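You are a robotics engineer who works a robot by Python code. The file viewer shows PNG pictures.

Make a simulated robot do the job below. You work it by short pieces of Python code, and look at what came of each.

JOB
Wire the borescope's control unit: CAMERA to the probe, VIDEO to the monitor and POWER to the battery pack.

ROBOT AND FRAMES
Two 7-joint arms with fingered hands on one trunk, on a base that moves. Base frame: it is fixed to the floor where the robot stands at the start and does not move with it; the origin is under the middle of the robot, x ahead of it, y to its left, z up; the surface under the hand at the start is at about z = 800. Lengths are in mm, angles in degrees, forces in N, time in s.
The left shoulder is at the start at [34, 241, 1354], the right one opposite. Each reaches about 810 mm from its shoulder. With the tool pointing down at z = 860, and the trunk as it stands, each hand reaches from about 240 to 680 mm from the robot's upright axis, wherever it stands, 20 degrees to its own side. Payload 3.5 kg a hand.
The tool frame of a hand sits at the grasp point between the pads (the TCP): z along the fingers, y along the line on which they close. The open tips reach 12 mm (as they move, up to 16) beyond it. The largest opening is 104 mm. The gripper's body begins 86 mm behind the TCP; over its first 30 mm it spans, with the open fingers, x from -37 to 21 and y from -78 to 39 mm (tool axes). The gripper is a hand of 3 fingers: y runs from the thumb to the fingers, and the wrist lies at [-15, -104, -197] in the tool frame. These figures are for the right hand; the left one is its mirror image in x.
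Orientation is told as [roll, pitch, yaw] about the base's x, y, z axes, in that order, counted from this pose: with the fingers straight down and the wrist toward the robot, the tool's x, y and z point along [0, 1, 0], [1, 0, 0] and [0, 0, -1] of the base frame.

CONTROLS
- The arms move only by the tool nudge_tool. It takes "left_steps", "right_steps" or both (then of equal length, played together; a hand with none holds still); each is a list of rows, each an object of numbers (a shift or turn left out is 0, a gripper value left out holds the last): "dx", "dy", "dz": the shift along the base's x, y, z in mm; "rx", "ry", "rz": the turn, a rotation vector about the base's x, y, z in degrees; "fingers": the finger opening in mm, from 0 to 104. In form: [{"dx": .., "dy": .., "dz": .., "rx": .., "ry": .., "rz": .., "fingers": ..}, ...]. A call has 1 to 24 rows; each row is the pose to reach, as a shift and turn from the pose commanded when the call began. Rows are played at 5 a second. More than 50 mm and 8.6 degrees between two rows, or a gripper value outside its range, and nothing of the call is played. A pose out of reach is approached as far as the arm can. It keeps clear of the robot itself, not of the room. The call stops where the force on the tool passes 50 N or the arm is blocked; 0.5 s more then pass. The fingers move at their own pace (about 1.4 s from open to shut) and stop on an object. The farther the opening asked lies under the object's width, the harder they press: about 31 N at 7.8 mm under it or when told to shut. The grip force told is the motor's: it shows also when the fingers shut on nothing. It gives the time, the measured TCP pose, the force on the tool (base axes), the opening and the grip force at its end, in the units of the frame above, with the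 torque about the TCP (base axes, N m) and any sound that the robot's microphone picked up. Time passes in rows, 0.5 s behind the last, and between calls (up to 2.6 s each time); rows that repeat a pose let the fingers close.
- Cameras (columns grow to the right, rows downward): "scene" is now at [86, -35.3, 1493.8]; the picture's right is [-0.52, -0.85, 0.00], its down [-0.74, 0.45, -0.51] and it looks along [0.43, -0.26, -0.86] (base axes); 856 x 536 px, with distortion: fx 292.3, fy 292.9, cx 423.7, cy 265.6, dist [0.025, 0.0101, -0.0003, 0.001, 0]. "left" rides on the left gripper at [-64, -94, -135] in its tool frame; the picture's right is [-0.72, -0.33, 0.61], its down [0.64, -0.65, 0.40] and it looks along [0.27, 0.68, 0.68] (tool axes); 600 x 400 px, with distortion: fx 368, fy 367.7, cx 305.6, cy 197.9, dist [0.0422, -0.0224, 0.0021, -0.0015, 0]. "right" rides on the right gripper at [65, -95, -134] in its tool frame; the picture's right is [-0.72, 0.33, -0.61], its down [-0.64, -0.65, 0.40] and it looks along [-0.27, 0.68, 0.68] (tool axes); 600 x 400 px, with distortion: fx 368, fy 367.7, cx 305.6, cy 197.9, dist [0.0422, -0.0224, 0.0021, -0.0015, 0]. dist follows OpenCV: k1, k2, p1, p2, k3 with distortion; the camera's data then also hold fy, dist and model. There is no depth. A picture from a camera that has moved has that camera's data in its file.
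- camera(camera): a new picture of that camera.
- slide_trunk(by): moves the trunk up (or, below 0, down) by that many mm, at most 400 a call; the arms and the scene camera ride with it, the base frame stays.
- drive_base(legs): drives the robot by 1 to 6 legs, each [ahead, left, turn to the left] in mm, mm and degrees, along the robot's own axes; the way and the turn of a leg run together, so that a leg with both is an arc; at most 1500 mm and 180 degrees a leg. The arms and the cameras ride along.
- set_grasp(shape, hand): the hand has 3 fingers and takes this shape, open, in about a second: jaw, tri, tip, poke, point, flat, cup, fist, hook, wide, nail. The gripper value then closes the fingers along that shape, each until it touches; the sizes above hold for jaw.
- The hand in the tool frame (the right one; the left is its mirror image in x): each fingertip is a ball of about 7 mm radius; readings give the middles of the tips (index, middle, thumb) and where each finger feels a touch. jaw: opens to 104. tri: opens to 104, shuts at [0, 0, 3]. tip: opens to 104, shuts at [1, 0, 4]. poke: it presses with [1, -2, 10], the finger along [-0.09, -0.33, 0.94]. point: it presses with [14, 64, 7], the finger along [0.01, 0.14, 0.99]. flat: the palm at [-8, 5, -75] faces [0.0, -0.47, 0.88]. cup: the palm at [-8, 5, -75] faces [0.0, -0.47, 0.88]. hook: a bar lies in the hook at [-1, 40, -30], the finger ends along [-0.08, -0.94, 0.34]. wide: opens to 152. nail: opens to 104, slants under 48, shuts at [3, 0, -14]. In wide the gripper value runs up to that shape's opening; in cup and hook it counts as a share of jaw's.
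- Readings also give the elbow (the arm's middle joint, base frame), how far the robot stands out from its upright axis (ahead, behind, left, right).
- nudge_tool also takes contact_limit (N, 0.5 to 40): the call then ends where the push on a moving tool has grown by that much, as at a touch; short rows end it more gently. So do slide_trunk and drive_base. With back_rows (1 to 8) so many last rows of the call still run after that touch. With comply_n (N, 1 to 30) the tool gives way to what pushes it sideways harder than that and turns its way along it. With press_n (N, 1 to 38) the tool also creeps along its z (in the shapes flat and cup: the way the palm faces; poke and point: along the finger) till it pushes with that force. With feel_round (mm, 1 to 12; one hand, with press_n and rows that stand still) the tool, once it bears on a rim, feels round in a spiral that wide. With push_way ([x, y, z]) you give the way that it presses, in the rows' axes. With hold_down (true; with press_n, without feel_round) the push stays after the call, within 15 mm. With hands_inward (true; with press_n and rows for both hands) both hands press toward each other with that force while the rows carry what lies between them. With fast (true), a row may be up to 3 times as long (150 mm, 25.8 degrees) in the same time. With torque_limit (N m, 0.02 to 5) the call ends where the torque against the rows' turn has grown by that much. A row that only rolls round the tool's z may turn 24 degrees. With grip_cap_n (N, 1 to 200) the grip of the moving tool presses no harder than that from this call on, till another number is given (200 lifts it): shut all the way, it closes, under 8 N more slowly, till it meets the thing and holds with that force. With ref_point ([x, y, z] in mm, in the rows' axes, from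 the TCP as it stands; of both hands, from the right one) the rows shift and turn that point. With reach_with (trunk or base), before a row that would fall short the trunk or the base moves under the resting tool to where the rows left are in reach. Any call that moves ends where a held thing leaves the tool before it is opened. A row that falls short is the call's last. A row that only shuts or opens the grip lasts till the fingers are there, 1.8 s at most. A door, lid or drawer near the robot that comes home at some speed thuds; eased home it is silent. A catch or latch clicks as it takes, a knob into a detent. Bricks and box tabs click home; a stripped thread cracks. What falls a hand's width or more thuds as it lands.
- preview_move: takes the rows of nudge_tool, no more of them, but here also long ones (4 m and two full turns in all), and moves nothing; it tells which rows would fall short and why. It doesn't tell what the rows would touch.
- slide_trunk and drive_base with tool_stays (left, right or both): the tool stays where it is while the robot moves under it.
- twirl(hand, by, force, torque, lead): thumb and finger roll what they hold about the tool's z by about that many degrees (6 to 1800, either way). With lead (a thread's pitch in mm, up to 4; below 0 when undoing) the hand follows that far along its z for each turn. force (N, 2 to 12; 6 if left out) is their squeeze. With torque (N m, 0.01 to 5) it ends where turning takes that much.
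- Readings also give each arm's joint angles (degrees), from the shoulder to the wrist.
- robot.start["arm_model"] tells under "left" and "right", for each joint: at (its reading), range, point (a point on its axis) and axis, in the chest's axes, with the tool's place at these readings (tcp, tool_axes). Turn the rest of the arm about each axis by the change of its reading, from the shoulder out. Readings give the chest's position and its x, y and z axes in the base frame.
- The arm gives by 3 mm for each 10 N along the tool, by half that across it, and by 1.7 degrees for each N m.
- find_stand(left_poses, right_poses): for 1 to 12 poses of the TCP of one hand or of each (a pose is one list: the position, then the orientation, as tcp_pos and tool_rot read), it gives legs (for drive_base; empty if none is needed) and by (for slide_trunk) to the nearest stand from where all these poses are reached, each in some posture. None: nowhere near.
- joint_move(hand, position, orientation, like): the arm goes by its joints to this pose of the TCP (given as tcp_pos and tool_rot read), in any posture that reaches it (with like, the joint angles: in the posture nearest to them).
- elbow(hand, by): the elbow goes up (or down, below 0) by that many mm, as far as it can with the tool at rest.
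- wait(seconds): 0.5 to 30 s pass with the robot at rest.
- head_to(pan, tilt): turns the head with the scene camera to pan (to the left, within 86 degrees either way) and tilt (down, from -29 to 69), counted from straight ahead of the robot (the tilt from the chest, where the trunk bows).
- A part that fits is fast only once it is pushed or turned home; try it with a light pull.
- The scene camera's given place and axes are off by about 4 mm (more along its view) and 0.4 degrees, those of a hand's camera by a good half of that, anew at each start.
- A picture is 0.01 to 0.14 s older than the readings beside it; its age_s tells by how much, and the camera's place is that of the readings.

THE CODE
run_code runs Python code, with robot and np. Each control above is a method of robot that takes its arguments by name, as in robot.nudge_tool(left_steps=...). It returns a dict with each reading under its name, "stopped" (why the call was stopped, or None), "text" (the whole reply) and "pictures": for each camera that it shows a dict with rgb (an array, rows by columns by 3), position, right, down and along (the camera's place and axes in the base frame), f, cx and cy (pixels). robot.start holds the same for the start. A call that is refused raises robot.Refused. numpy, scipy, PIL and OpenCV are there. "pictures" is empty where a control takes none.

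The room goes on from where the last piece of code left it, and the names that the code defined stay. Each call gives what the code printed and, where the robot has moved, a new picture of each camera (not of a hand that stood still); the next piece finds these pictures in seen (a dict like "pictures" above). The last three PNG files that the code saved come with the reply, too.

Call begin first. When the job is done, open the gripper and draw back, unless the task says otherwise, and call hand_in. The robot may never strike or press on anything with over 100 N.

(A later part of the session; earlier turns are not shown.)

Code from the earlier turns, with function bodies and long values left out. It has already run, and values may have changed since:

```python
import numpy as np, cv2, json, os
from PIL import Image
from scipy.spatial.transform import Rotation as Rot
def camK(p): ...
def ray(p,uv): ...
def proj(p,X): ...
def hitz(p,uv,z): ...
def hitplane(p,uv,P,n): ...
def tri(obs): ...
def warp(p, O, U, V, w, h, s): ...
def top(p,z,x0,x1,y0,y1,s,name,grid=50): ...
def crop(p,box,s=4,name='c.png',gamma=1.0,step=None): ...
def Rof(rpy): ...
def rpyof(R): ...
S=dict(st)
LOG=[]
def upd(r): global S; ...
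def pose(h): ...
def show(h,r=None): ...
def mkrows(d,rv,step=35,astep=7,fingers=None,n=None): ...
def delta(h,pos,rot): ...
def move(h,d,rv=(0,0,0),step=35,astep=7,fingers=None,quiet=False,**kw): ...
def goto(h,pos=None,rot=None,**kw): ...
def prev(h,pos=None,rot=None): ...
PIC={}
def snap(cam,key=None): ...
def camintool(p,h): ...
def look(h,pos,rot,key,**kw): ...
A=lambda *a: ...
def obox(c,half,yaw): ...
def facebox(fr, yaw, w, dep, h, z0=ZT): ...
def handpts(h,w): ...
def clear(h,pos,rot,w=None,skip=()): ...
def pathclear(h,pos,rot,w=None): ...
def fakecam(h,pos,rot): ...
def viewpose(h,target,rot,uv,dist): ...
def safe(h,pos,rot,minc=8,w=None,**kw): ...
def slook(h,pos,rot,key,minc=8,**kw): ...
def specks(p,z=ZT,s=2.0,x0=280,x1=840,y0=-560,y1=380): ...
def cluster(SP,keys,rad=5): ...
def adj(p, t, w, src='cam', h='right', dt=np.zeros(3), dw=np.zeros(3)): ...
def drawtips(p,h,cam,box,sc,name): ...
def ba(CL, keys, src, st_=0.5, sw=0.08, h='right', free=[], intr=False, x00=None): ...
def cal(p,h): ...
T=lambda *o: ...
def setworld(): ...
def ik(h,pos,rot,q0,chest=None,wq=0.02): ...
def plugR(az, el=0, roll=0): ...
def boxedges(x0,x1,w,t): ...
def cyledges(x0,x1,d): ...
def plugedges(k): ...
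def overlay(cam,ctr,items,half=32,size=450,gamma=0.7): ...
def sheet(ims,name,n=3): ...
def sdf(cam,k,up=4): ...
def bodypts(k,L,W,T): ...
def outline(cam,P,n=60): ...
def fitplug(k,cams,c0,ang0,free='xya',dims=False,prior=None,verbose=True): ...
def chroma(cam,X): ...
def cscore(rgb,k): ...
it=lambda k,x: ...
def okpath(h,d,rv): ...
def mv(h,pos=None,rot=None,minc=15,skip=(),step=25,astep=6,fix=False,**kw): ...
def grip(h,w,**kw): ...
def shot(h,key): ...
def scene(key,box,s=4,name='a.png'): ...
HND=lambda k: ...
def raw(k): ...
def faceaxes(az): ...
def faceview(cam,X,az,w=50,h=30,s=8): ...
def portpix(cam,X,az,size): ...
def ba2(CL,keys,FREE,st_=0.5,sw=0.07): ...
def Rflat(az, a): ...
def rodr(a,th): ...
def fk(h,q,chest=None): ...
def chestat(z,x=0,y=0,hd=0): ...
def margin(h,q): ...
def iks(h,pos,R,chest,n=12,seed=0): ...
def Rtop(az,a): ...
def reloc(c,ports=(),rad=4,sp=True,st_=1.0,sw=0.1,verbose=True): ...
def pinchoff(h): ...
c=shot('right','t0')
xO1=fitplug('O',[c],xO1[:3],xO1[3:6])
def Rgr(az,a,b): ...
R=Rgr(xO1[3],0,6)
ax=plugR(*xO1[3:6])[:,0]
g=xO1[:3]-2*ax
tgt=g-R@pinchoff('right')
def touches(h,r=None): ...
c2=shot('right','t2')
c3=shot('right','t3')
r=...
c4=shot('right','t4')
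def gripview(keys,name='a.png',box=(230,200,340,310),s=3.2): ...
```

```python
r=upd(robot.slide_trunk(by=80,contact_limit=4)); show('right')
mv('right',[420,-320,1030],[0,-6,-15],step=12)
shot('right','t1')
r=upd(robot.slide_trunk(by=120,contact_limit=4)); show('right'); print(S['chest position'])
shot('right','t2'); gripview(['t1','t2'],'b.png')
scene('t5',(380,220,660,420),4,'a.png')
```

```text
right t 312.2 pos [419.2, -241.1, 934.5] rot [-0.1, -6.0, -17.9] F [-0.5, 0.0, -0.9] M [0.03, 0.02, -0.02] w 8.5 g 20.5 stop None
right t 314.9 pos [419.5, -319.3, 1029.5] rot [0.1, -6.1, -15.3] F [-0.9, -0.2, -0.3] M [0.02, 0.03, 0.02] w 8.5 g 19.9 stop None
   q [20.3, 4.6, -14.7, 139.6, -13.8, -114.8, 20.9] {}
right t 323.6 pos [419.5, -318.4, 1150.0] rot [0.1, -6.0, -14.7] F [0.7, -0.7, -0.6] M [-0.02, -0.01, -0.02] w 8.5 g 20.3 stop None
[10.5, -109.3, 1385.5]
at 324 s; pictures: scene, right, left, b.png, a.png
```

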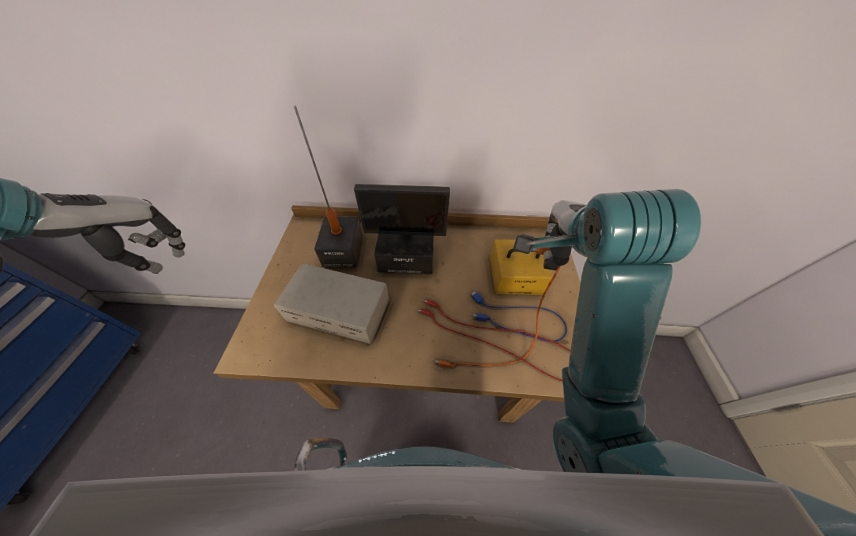

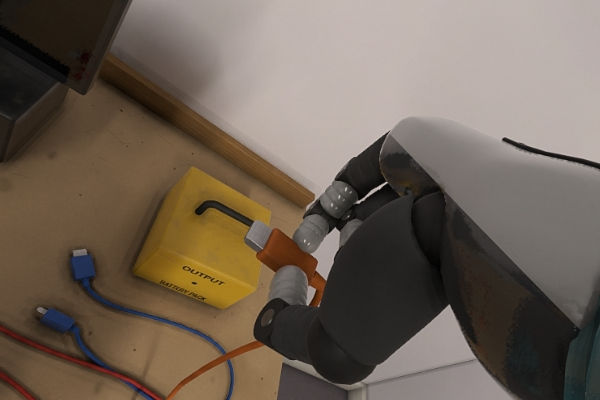

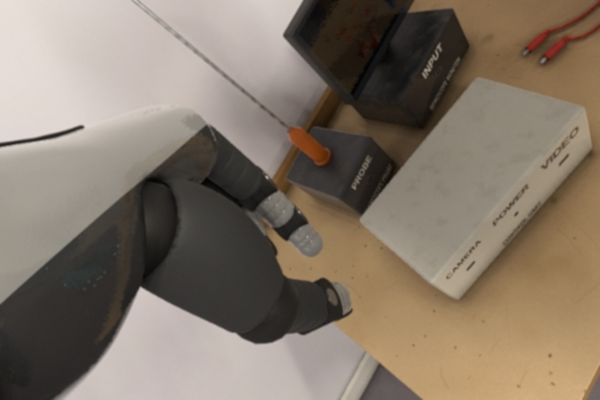

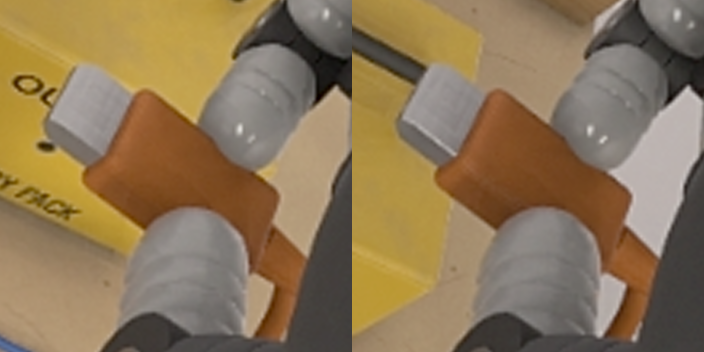

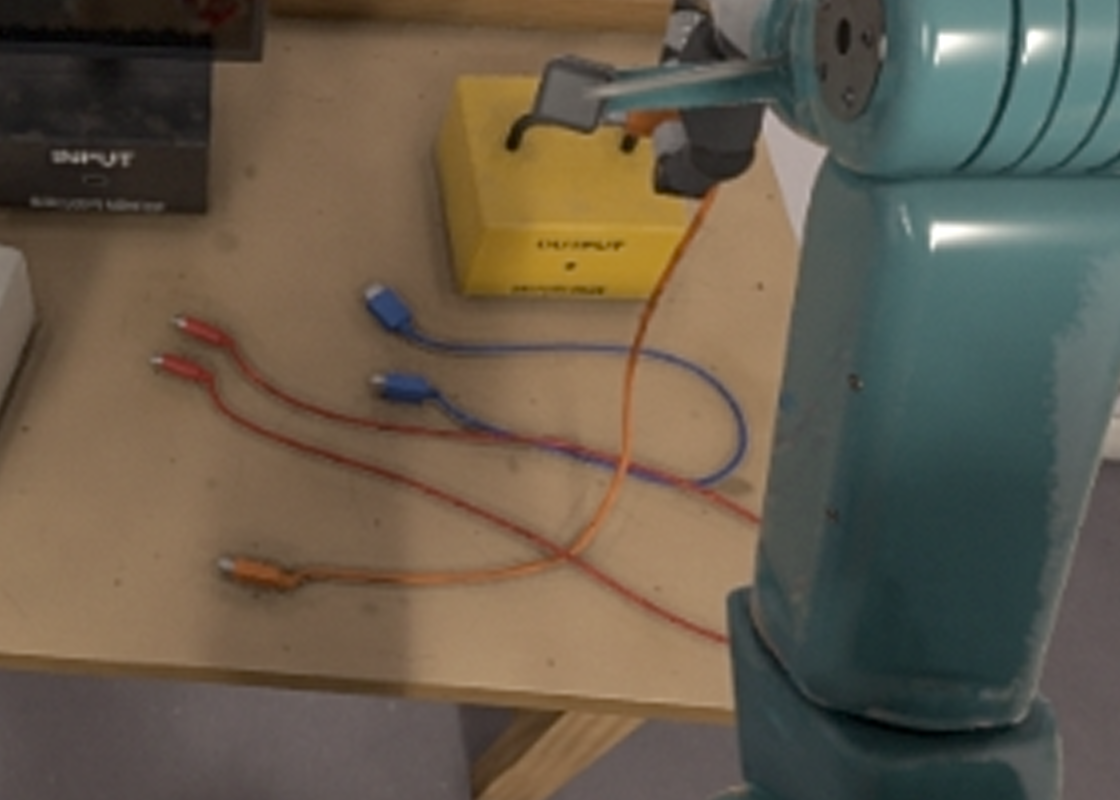

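```python
mv('right',[425,-375,1170],[0,-20,-15],step=12)
r=upd(robot.slide_trunk(by=120,contact_limit=4)); show('right')
scene('t5',(380,240,660,440),3,'a.png')
r=upd(robot.slide_trunk(by=110,contact_limit=4)); show('right'); print(S['chest position'])
scene('t5',(380,240,660,440),3,'b.png')
```

```text
right t 325.7 pos [427.1, -375.9, 1171.3] rot [0.0, -20.0, -15.1] F [0.5, 0.1, 0.0] M [0.0, 0.02, -0.01] w 8.5 g 19.5 stop None
   q [11.2, 14.1, -7.3, 142.6, -8.2, -97.9, 22.6] {}
right t 334.1 pos [426.3, -376.2, 1289.4] rot [-0.1, -19.9, -15.2] F [0.6, -0.4, -0.3] M [0.0, -0.01, 0.01] w 8.6 g 20.4 stop None
right t 342.8 pos [425.3, -375.3, 1400.6] rot [-0.1, -19.9, -15.2] F [-0.5, 0.3, 0.0] M [0.02, 0.01, 0.0] w 8.9 g 20.0 stop None
[1.6, -109.0, 1615.4]
at 344 s; pictures: scene, right, left, a.png, b.png
```

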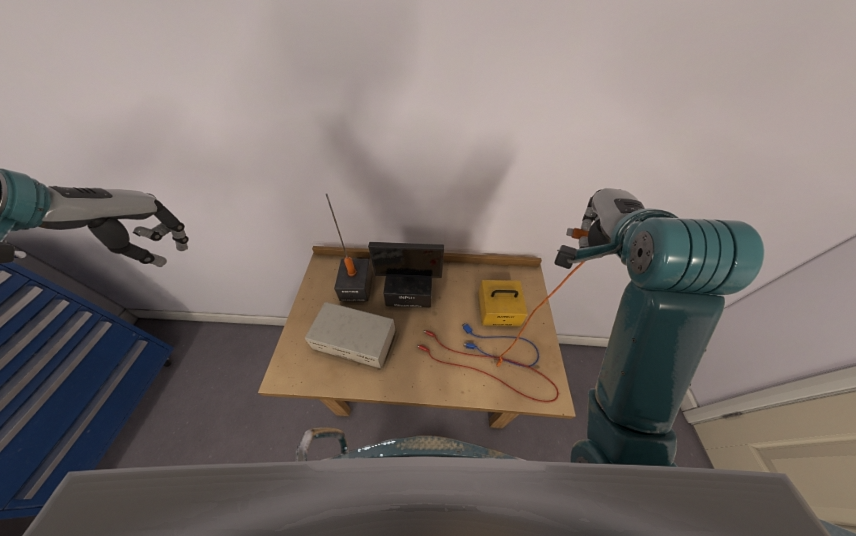

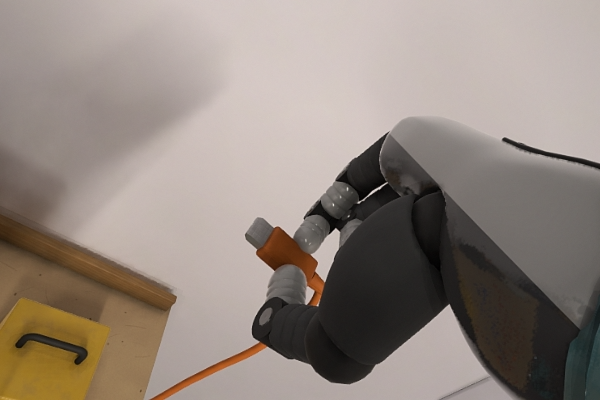

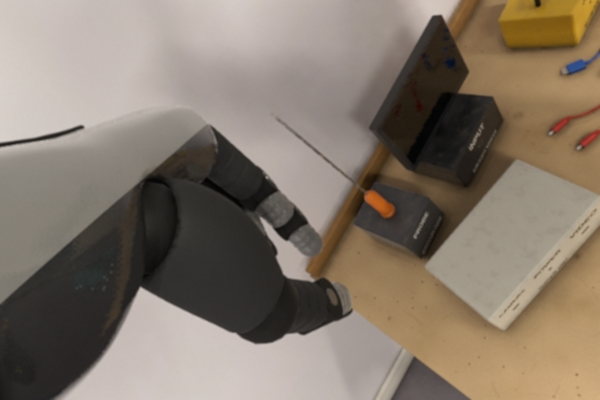

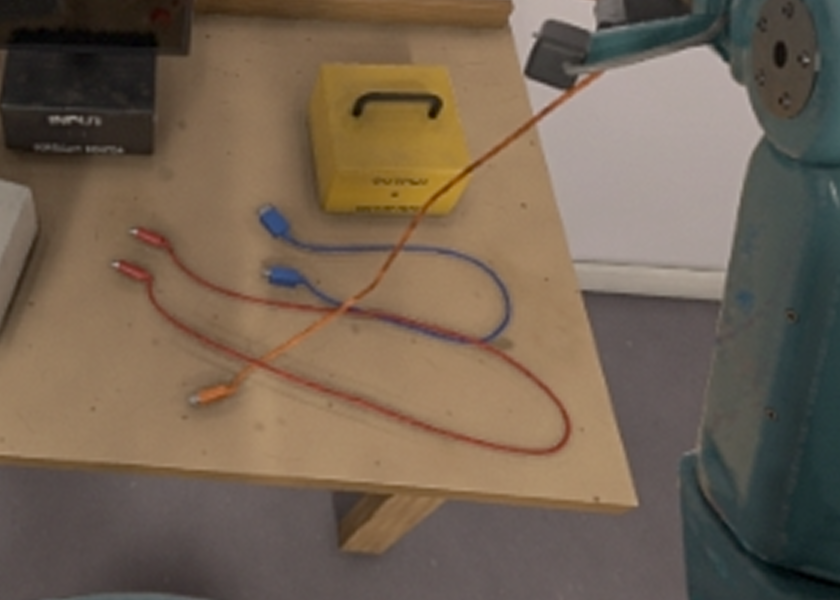

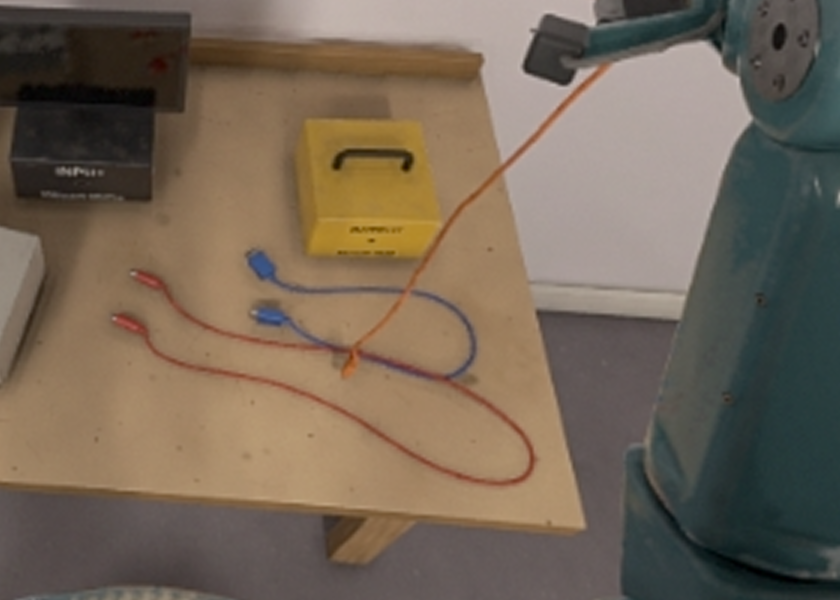

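```python
mv('right',[420,-375,1440],[0,-25,-10],step=10)
mv('right',[385,-290,1440],[0,-30,0],step=8)
r=upd(robot.drive_base(legs=[[0,150,0]],contact_limit=10)); print(r['stopped'],S['robot x, y, heading']); show('right'); print(S['stands out'])
scene('t5',(300,220,640,440),3,'a.png')
```

```text
Traceback (most recent call last):
  File "code61", line 2, in <module>
    mv('right',[420,-375,1440],[0,-25,-10],step=10)
    ~~^^^^^^^^^^^^^^^^^^^^^^^^^^^^^^^^^^^^^^^^^^^^^
  File "code29", line 14, in mv
    d,rv=delta(h,pos,rot); okpath(h,d,rv)
                           ~~~~~~^^^^^^^^
  File "code29", line 5, in okpath
    if 'every row is in reach' not in r['text']: raise RuntimeError(r['text'])
                                                 ^^^^^^^^^^^^^^^^^^^^^^^^^^^^^
RuntimeError: right hand would fall short: row 2 (row 2: joint 4 at its end (1 is at the shoulder); short by 15.0 mm and 3.0 degrees; the last pose is in reach with the trunk moved by -150.0 mm; with reach_with the robot looks for a place from which the rows are in reach)
right fingertips at the last pose, as now bent (base frame): [[425.0, -373.0, 1456.0], [393.0, -379.0, 1491.0], [401.0, -368.0, 1447.0]]
at 347 s; pictures: scene
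```

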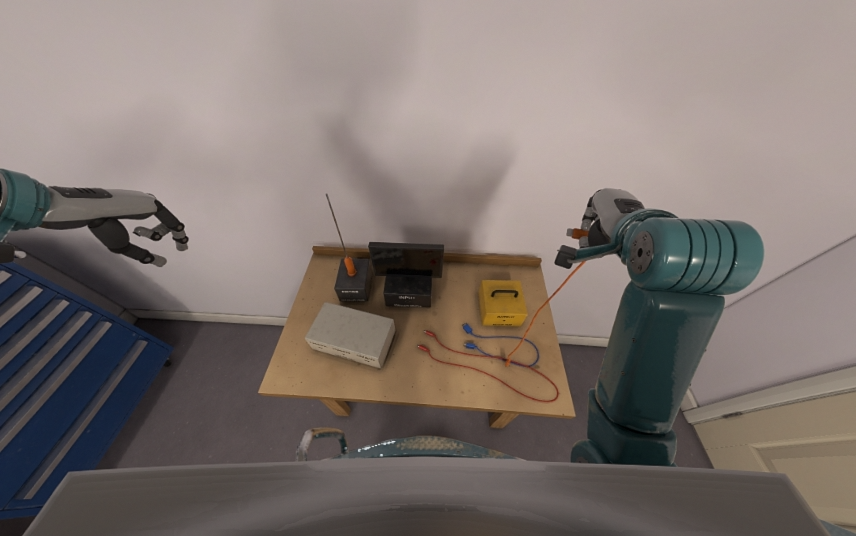

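```python
r=upd(robot.slide_trunk(by=35)); show('right')
mv('right',[425,-250,1435],[0,-10,15],step=10)
mv('right',[385,-120,1435],[0,-10,40],step=10)
scene('t5',(300,220,640,440),3,'a.png'); print(S['stands out'],S['left_tcp_pos'],S['left_elbow'])
```

```text
right t 347.9 pos [425.7, -376.0, 1433.7] rot [-0.1, -19.9, -15.2] F [0.4, 0.2, -0.5] M [0.03, -0.04, -0.02] w 8.8 g 19.5 stop None
right t 351.3 pos [425.8, -248.3, 1434.8] rot [0.4, -10.1, 14.7] F [0.5, 0.4, -1.6] M [-0.01, 0.0, 0.01] w 8.8 g 19.6 stop None
   q [23.5, 12.8, -19.4, 133.0, 14.1, -102.8, 16.7] {}
right t 355.2 pos [382.4, -121.4, 1435.5] rot [0.0, -10.0, 40.2] F [1.4, 0.0, -0.6] M [-0.02, 0.01, 0.04] w 8.8 g 20.4 stop None
   q [33.0, 12.2, -39.0, 129.5, 26.3, -96.1, 18.9] {}
[446.0, 240.0, 602.0, 358.0] [398.6, 299.9, 1426.7] [46.8, 432.2, 1655.3]
at 356 s; pictures: scene, right, left, a.png
```

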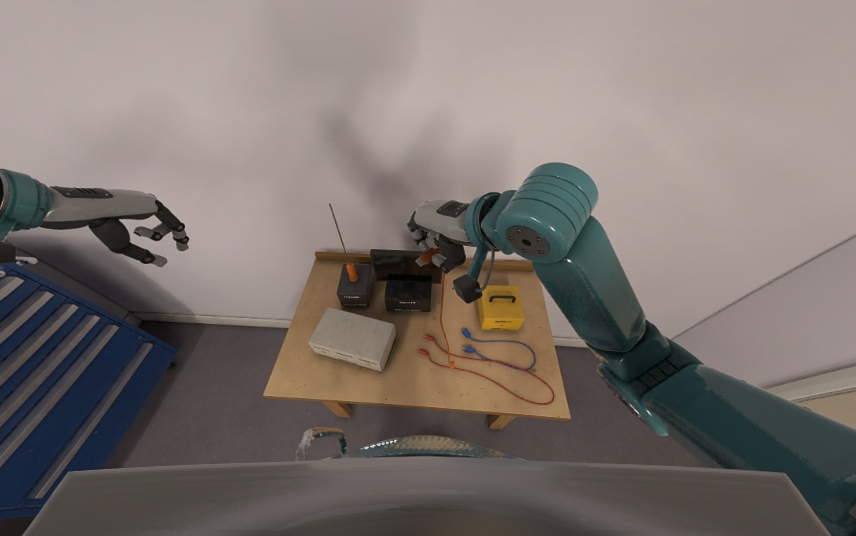

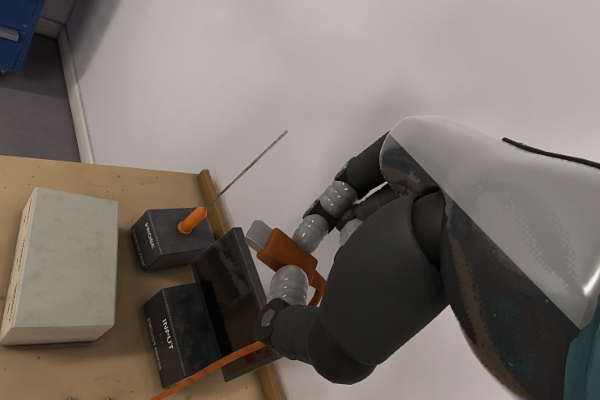

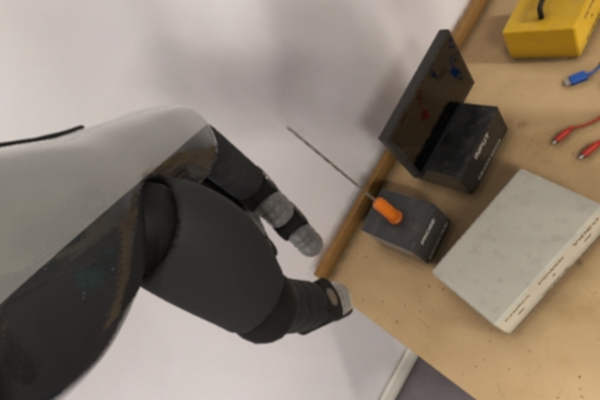

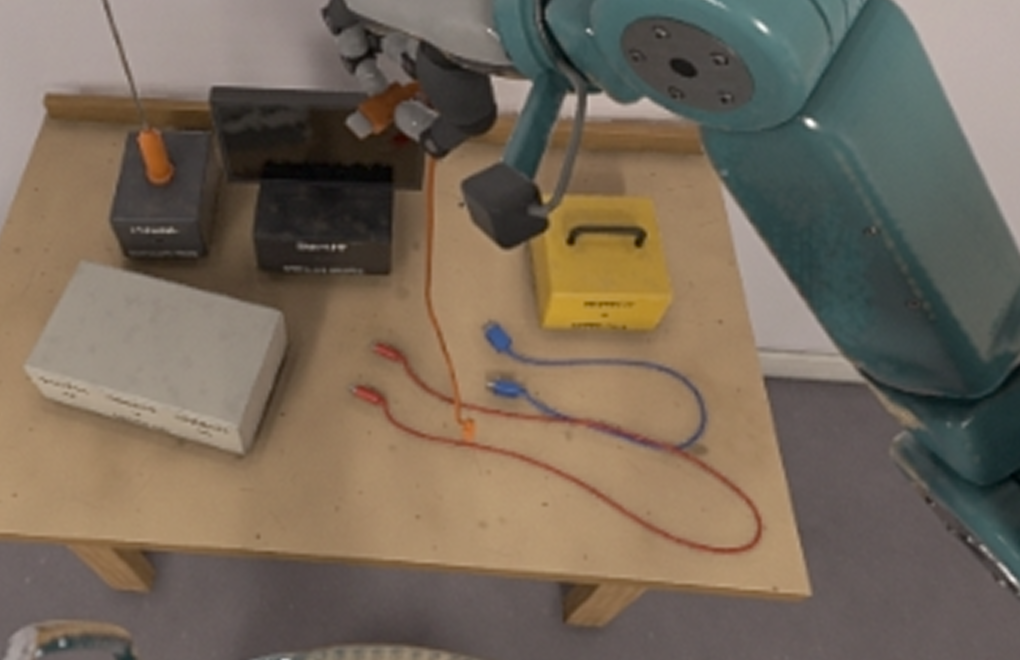

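```python
upd(robot.wait(seconds=5))
p=snap('scene','t5'); print(hitz(p,(172,358),60))
upd(robot.head_to(pan=60,tilt=50)); p=snap('scene','t6'); top(p,0,-600,1200,0,1800,0.5,'a.png',grid=200)
Image.fromarray(p['rgb']).save('b.png')
upd(robot.head_to(pan=0,tilt=55))
```

```text
[ 750.43 1385.1    60.  ]
at 368 s; pictures: scene, a.png, b.png
```

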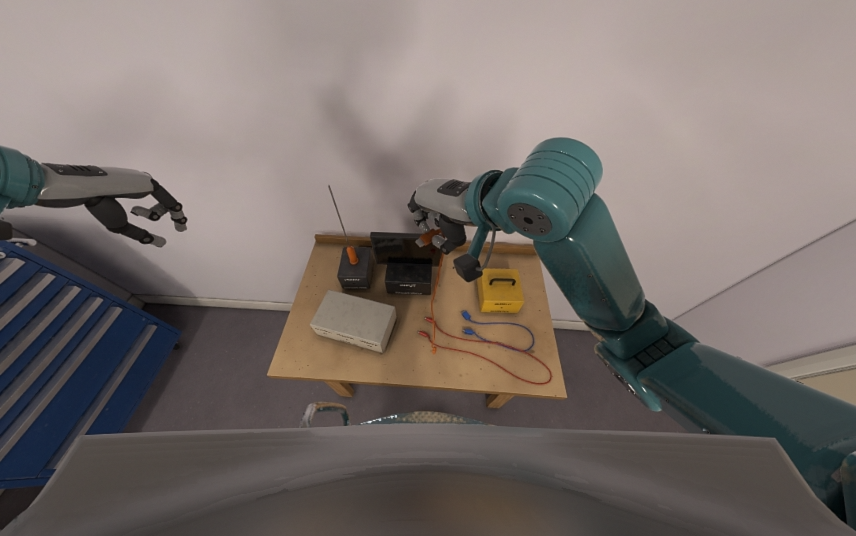

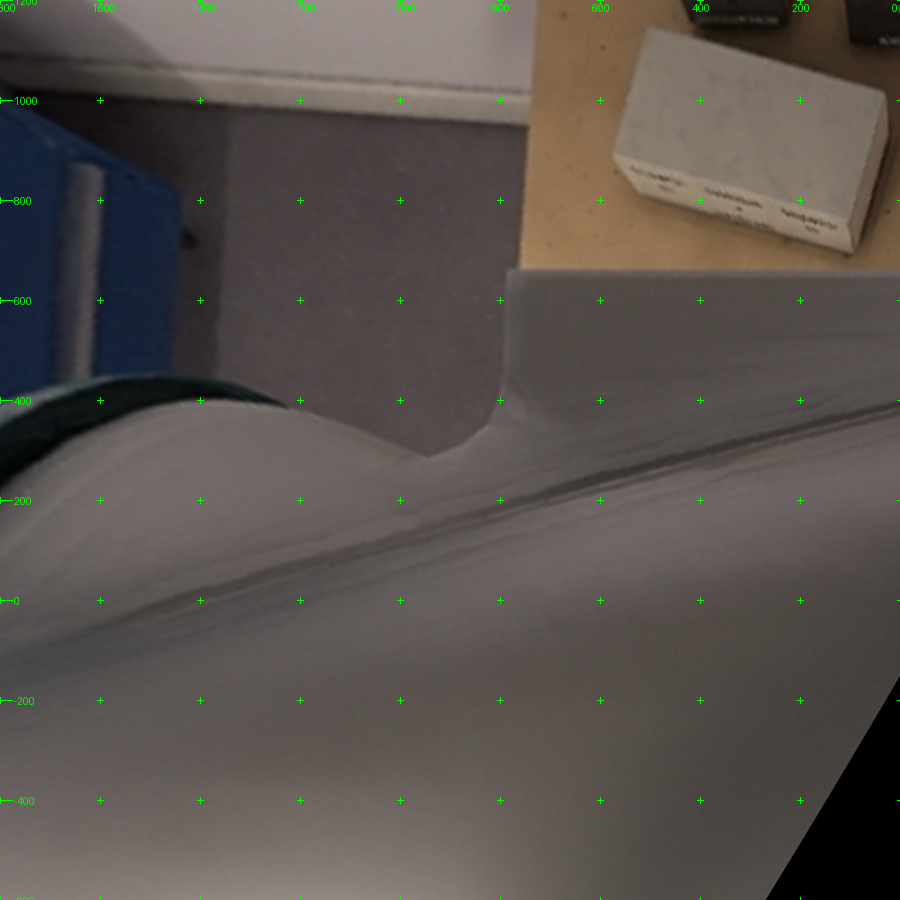

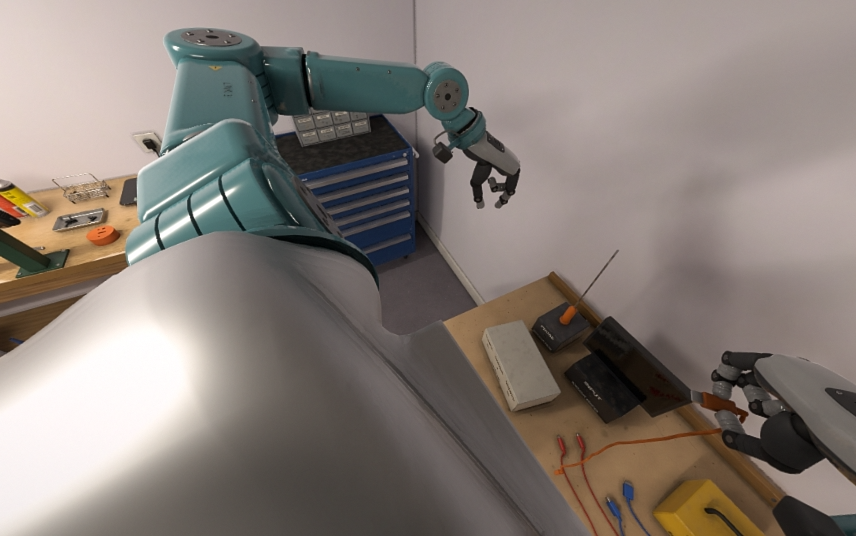

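```python
mv('right',[355,-70,1435],[0,-10,45],step=6)
r=upd(robot.drive_base(legs=[[0,300,0]],contact_limit=10)); print(r['stopped'],S['robot x, y, heading']); show('right')
mv('right',[372,295,1435],[0,-10,45],step=6)
upd(robot.wait(seconds=6))
scene('t5',(280,220,600,420),3.5,'a.png')
```

```text
right t 370.4 pos [357.3, -68.4, 1437.2] rot [0.3, -10.1, 44.9] F [-0.1, 0.3, -0.7] M [-0.01, -0.01, 0.01] w 8.3 g 19.5 stop None
   q [41.7, 12.6, -52.6, 127.9, 28.3, -92.2, 29.7] {}
None [-0.9, 189.0, 0.1]
right t 377.1 pos [356.3, 230.2, 1435.7] rot [0.3, -10.1, 44.9] F [0.0, 0.2, -0.6] M [0.0, 0.03, 0.0] w 8.3 g 19.8 stop None
right t 380.6 pos [372.4, 294.4, 1435.1] rot [0.2, -10.1, 44.9] F [-0.3, -1.3, -0.2] M [0.03, -0.03, 0.0] w 8.3 g 20.8 stop None
   q [47.6, 3.5, -59.1, 115.2, 25.2, -88.5, 33.1] {}
at 387 s; pictures: scene, right, left, a.png
```

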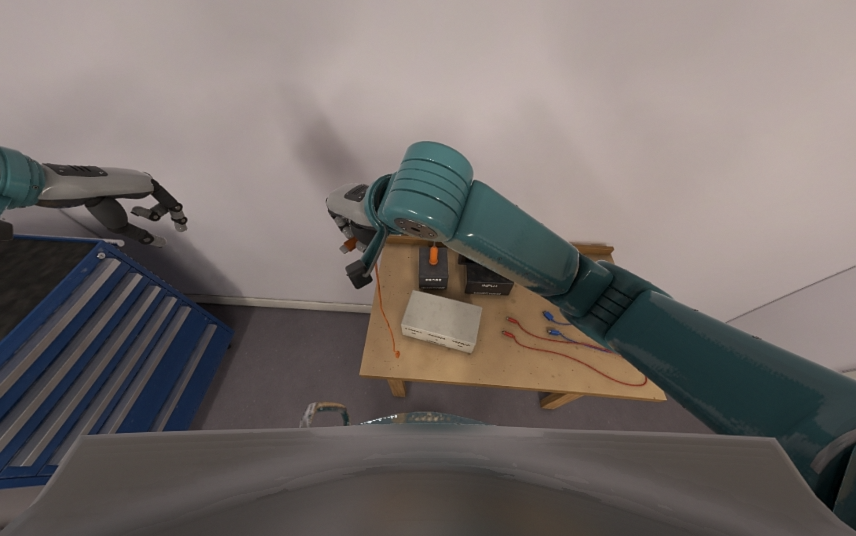

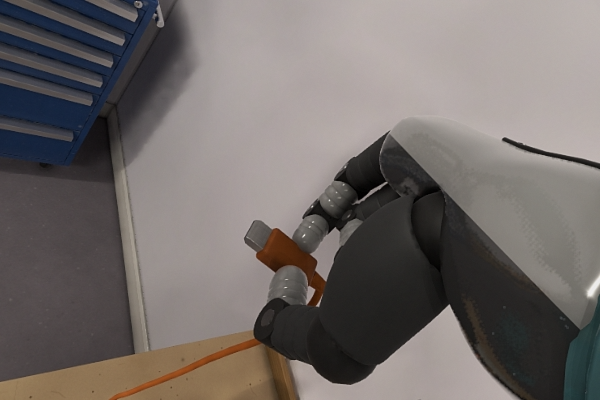

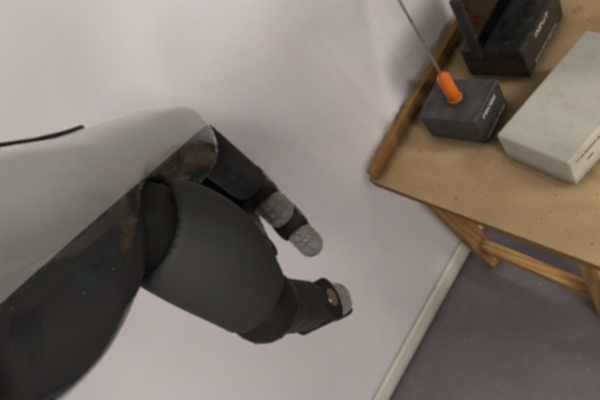

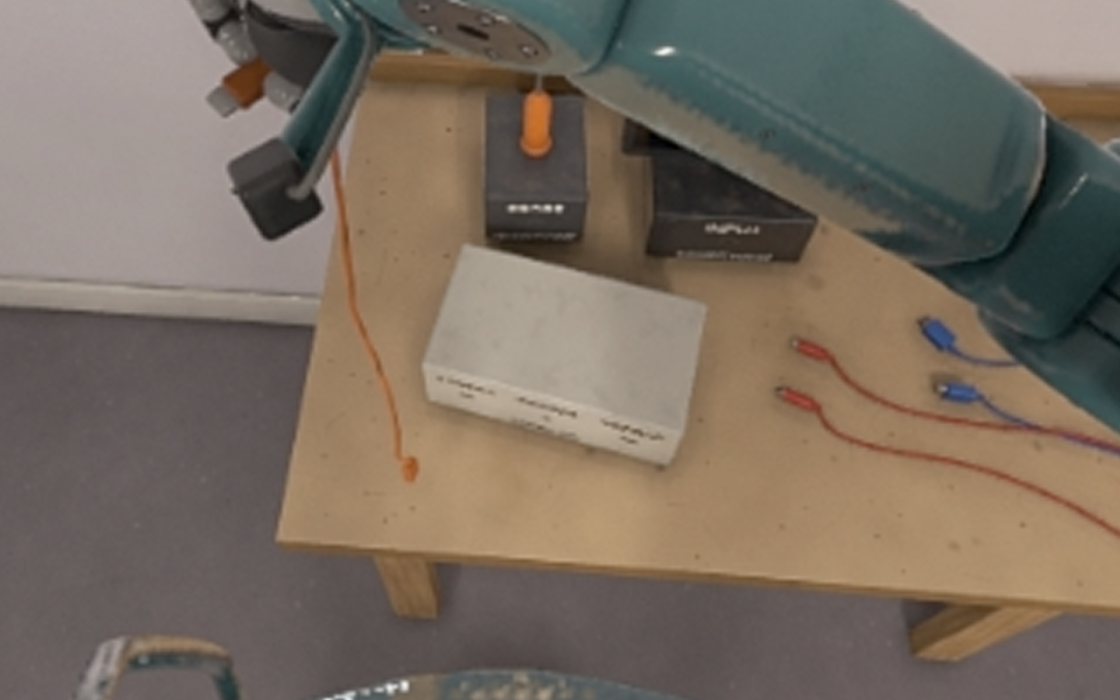

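```python
mv('right',[388,305,1435],[0,-10,40],step=5)
r=upd(robot.slide_trunk(by=-38,contact_limit=4)); show('right')
mv('right',[395,230,1385],[0,-10,30],step=6)
r=upd(robot.slide_trunk(by=-45,contact_limit=4)); show('right')
mv('right',[390,130,1300],[0,-10,20],step=8)
scene('t5',(280,220,600,420),3.5,'a.png')
```

```text
right t 388.1 pos [387.7, 304.9, 1434.3] rot [-0.2, -10.0, 40.2] F [-0.1, -0.1, -1.0] M [-0.02, 0.02, -0.03] w 8.3 g 20.5 stop None
   q [48.6, 0.2, -60.0, 110.8, 21.0, -89.5, 36.1] {}
right t 391.3 pos [387.0, 306.1, 1396.0] rot [-0.2, -10.0, 40.2] F [0.1, 0.6, -0.3] M [0.0, 0.0, -0.01] w 8.3 g 20.2 stop None
right t 394.4 pos [396.5, 229.4, 1385.2] rot [-0.1, -9.9, 30.0] F [0.4, -0.3, 0.8] M [-0.01, 0.01, 0.0] w 8.3 g 20.7 stop None
   q [44.7, 10.6, -57.2, 121.3, 18.1, -94.3, 41.6] {}
right t 398.1 pos [394.8, 229.0, 1340.3] rot [-0.2, -9.9, 30.0] F [0.0, 0.0, -0.2] M [0.01, 0.02, -0.01] w 8.3 g 19.6 stop None
right t 401.6 pos [391.2, 131.0, 1300.4] rot [0.1, -10.1, 20.0] F [-0.4, -0.2, -0.3] M [-0.02, 0.04, -0.03] w 8.3 g 20.5 stop None
   q [29.5, 23.4, -48.4, 131.9, 11.5, -92.1, 40.5] {}
at 402 s; pictures: scene, right, left, a.png
```

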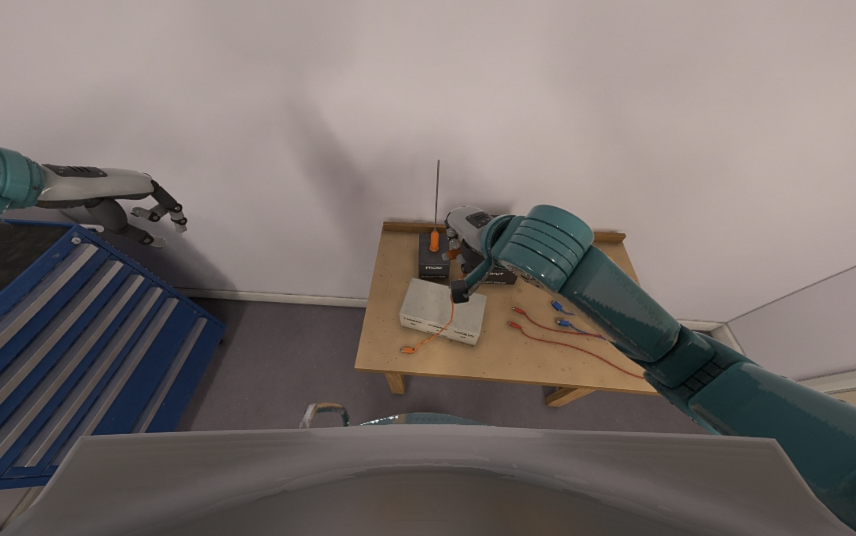

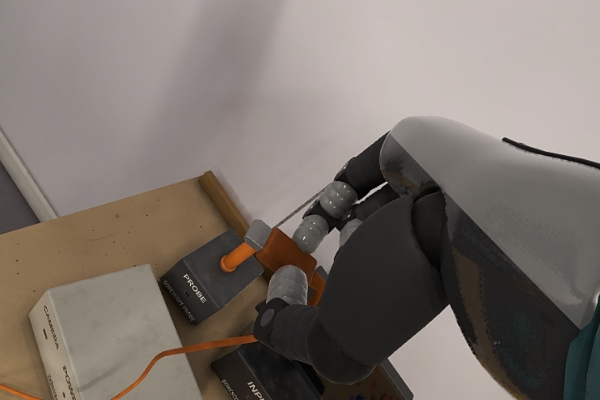

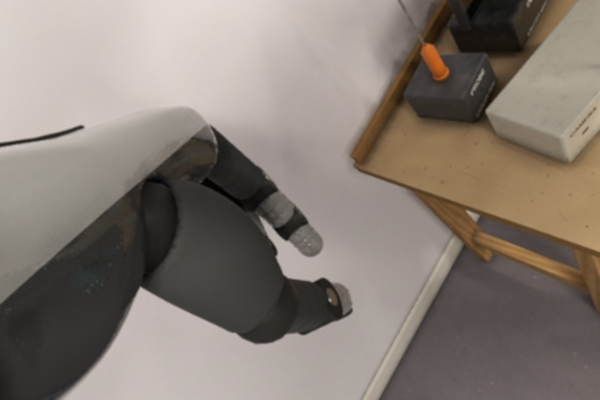

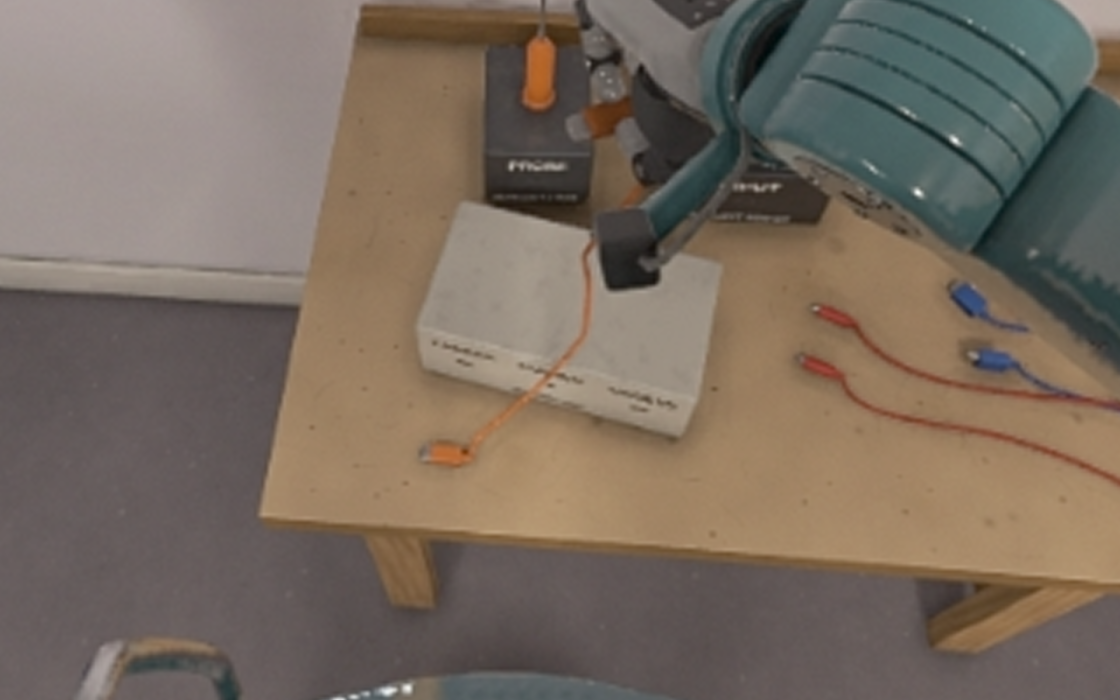

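```python
mv('right',[370,60,1270],[0,-10,15],step=8)
r=upd(robot.slide_trunk(by=-90)); show('right')
mv('right',[365,-10,1150],[0,-6,10],step=8)
r=upd(robot.slide_trunk(by=-90)); show('right')
mv('right',[355,-40,1030],[0,-6,5],step=8); print(S['chest position'])
scene('t5',(280,220,600,420),3.5,'a.png')
```

```text
right t 405.5 pos [370.0, 58.0, 1270.9] rot [0.1, -10.1, 14.8] F [-0.5, -0.1, -0.1] M [0.0, 0.02, -0.01] w 8.3 g 20.1 stop None
   q [18.9, 37.3, -43.7, 138.9, 10.3, -85.1, 44.9] {}
right t 407.4 pos [369.7, 59.0, 1180.9] rot [0.0, -10.0, 14.8] F [-0.4, 0.6, -0.3] M [0.04, -0.02, 0.02] w 8.3 g 21.0 stop None
right t 409.9 pos [364.7, -10.0, 1148.9] rot [0.0, -5.9, 10.0] F [0.9, -0.5, 0.6] M [-0.02, 0.03, 0.0] w 8.3 g 19.8 stop None
   q [2.2, 37.5, -23.6, 137.5, 14.4, -80.5, 33.8] {}
right t 411.6 pos [365.0, -9.3, 1059.8] rot [-0.1, -6.0, 10.1] F [0.1, 0.7, -0.8] M [0.02, 0.0, 0.01] w 8.3 g 20.0 stop None
right t 413.6 pos [354.3, -41.0, 1028.1] rot [0.0, -5.9, 5.2] F [0.2, -0.2, 0.4] M [-0.01, 0.03, -0.01] w 8.3 g 19.9 stop None
   q [-9.2, 35.4, -15.7, 137.0, 9.7, -74.3, 31.8] {}
[9.6, 189.0, 1389.1]
at 414 s; pictures: scene, right, left, a.png
```

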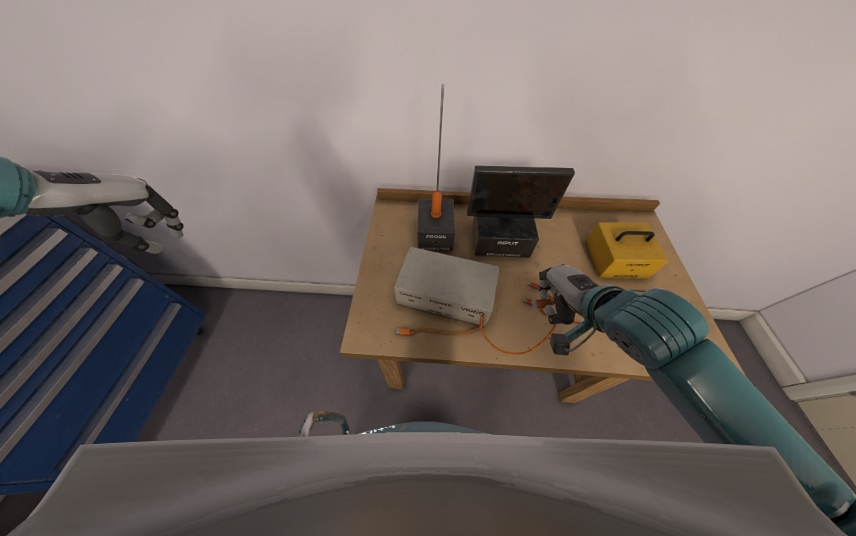

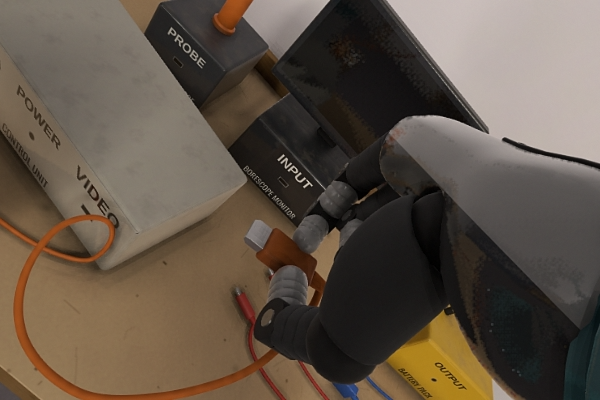

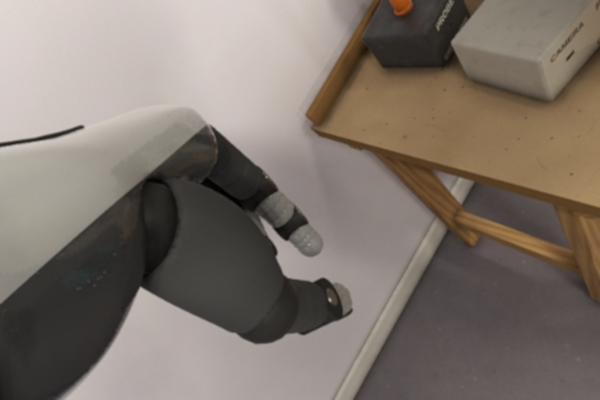

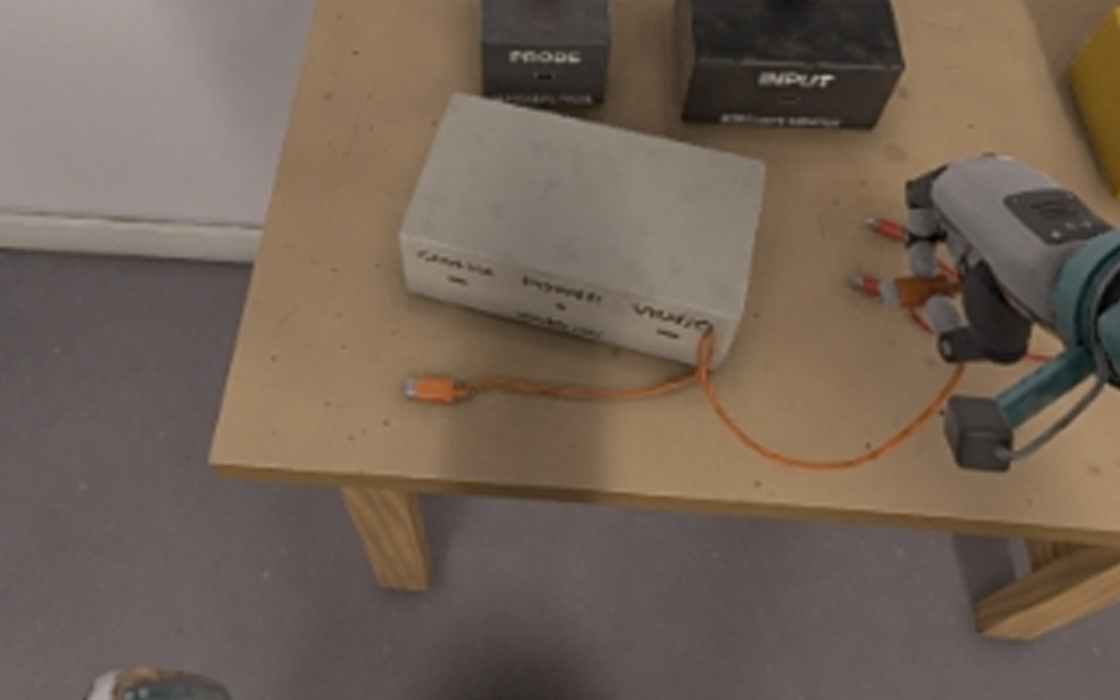

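```python
mv('right',[385,-90,1010],[0,-6,0],step=8)
r=upd(robot.slide_trunk(by=-120)); show('right')
scene('t5',(280,220,600,420),3,'a.png')
mv('right',[385,-70,850],[0,-6,-10],step=8); print(S['chest position'])
scene('t5',(280,220,600,420),3,'b.png')
```

```text
right t 415.8 pos [385.2, -88.9, 1010.5] rot [0.1, -6.0, -0.1] F [0.0, 0.3, -0.6] M [0.01, 0.03, -0.01] w 8.3 g 20.0 stop None
   q [-8.1, 36.9, -10.7, 128.3, 12.9, -68.5, 31.9] {}
right t 417.9 pos [385.5, -89.2, 892.3] rot [0.0, -6.1, -0.1] F [0.4, -0.3, -0.3] M [-0.03, 0.02, 0.0] w 8.3 g 20.1 stop None
right t 419.6 pos [386.2, -70.4, 848.0] rot [0.2, -5.9, -10.0] F [0.1, 0.7, 0.1] M [-0.01, 0.02, 0.01] w 8.3 g 19.9 stop None
   q [-11.2, 21.3, -10.6, 126.1, -4.7, -68.0, 32.9] {'table': 37.2}
[29.9, 187.8, 1269.3]
at 420 s; pictures: scene, right, left, a.png, b.png
```

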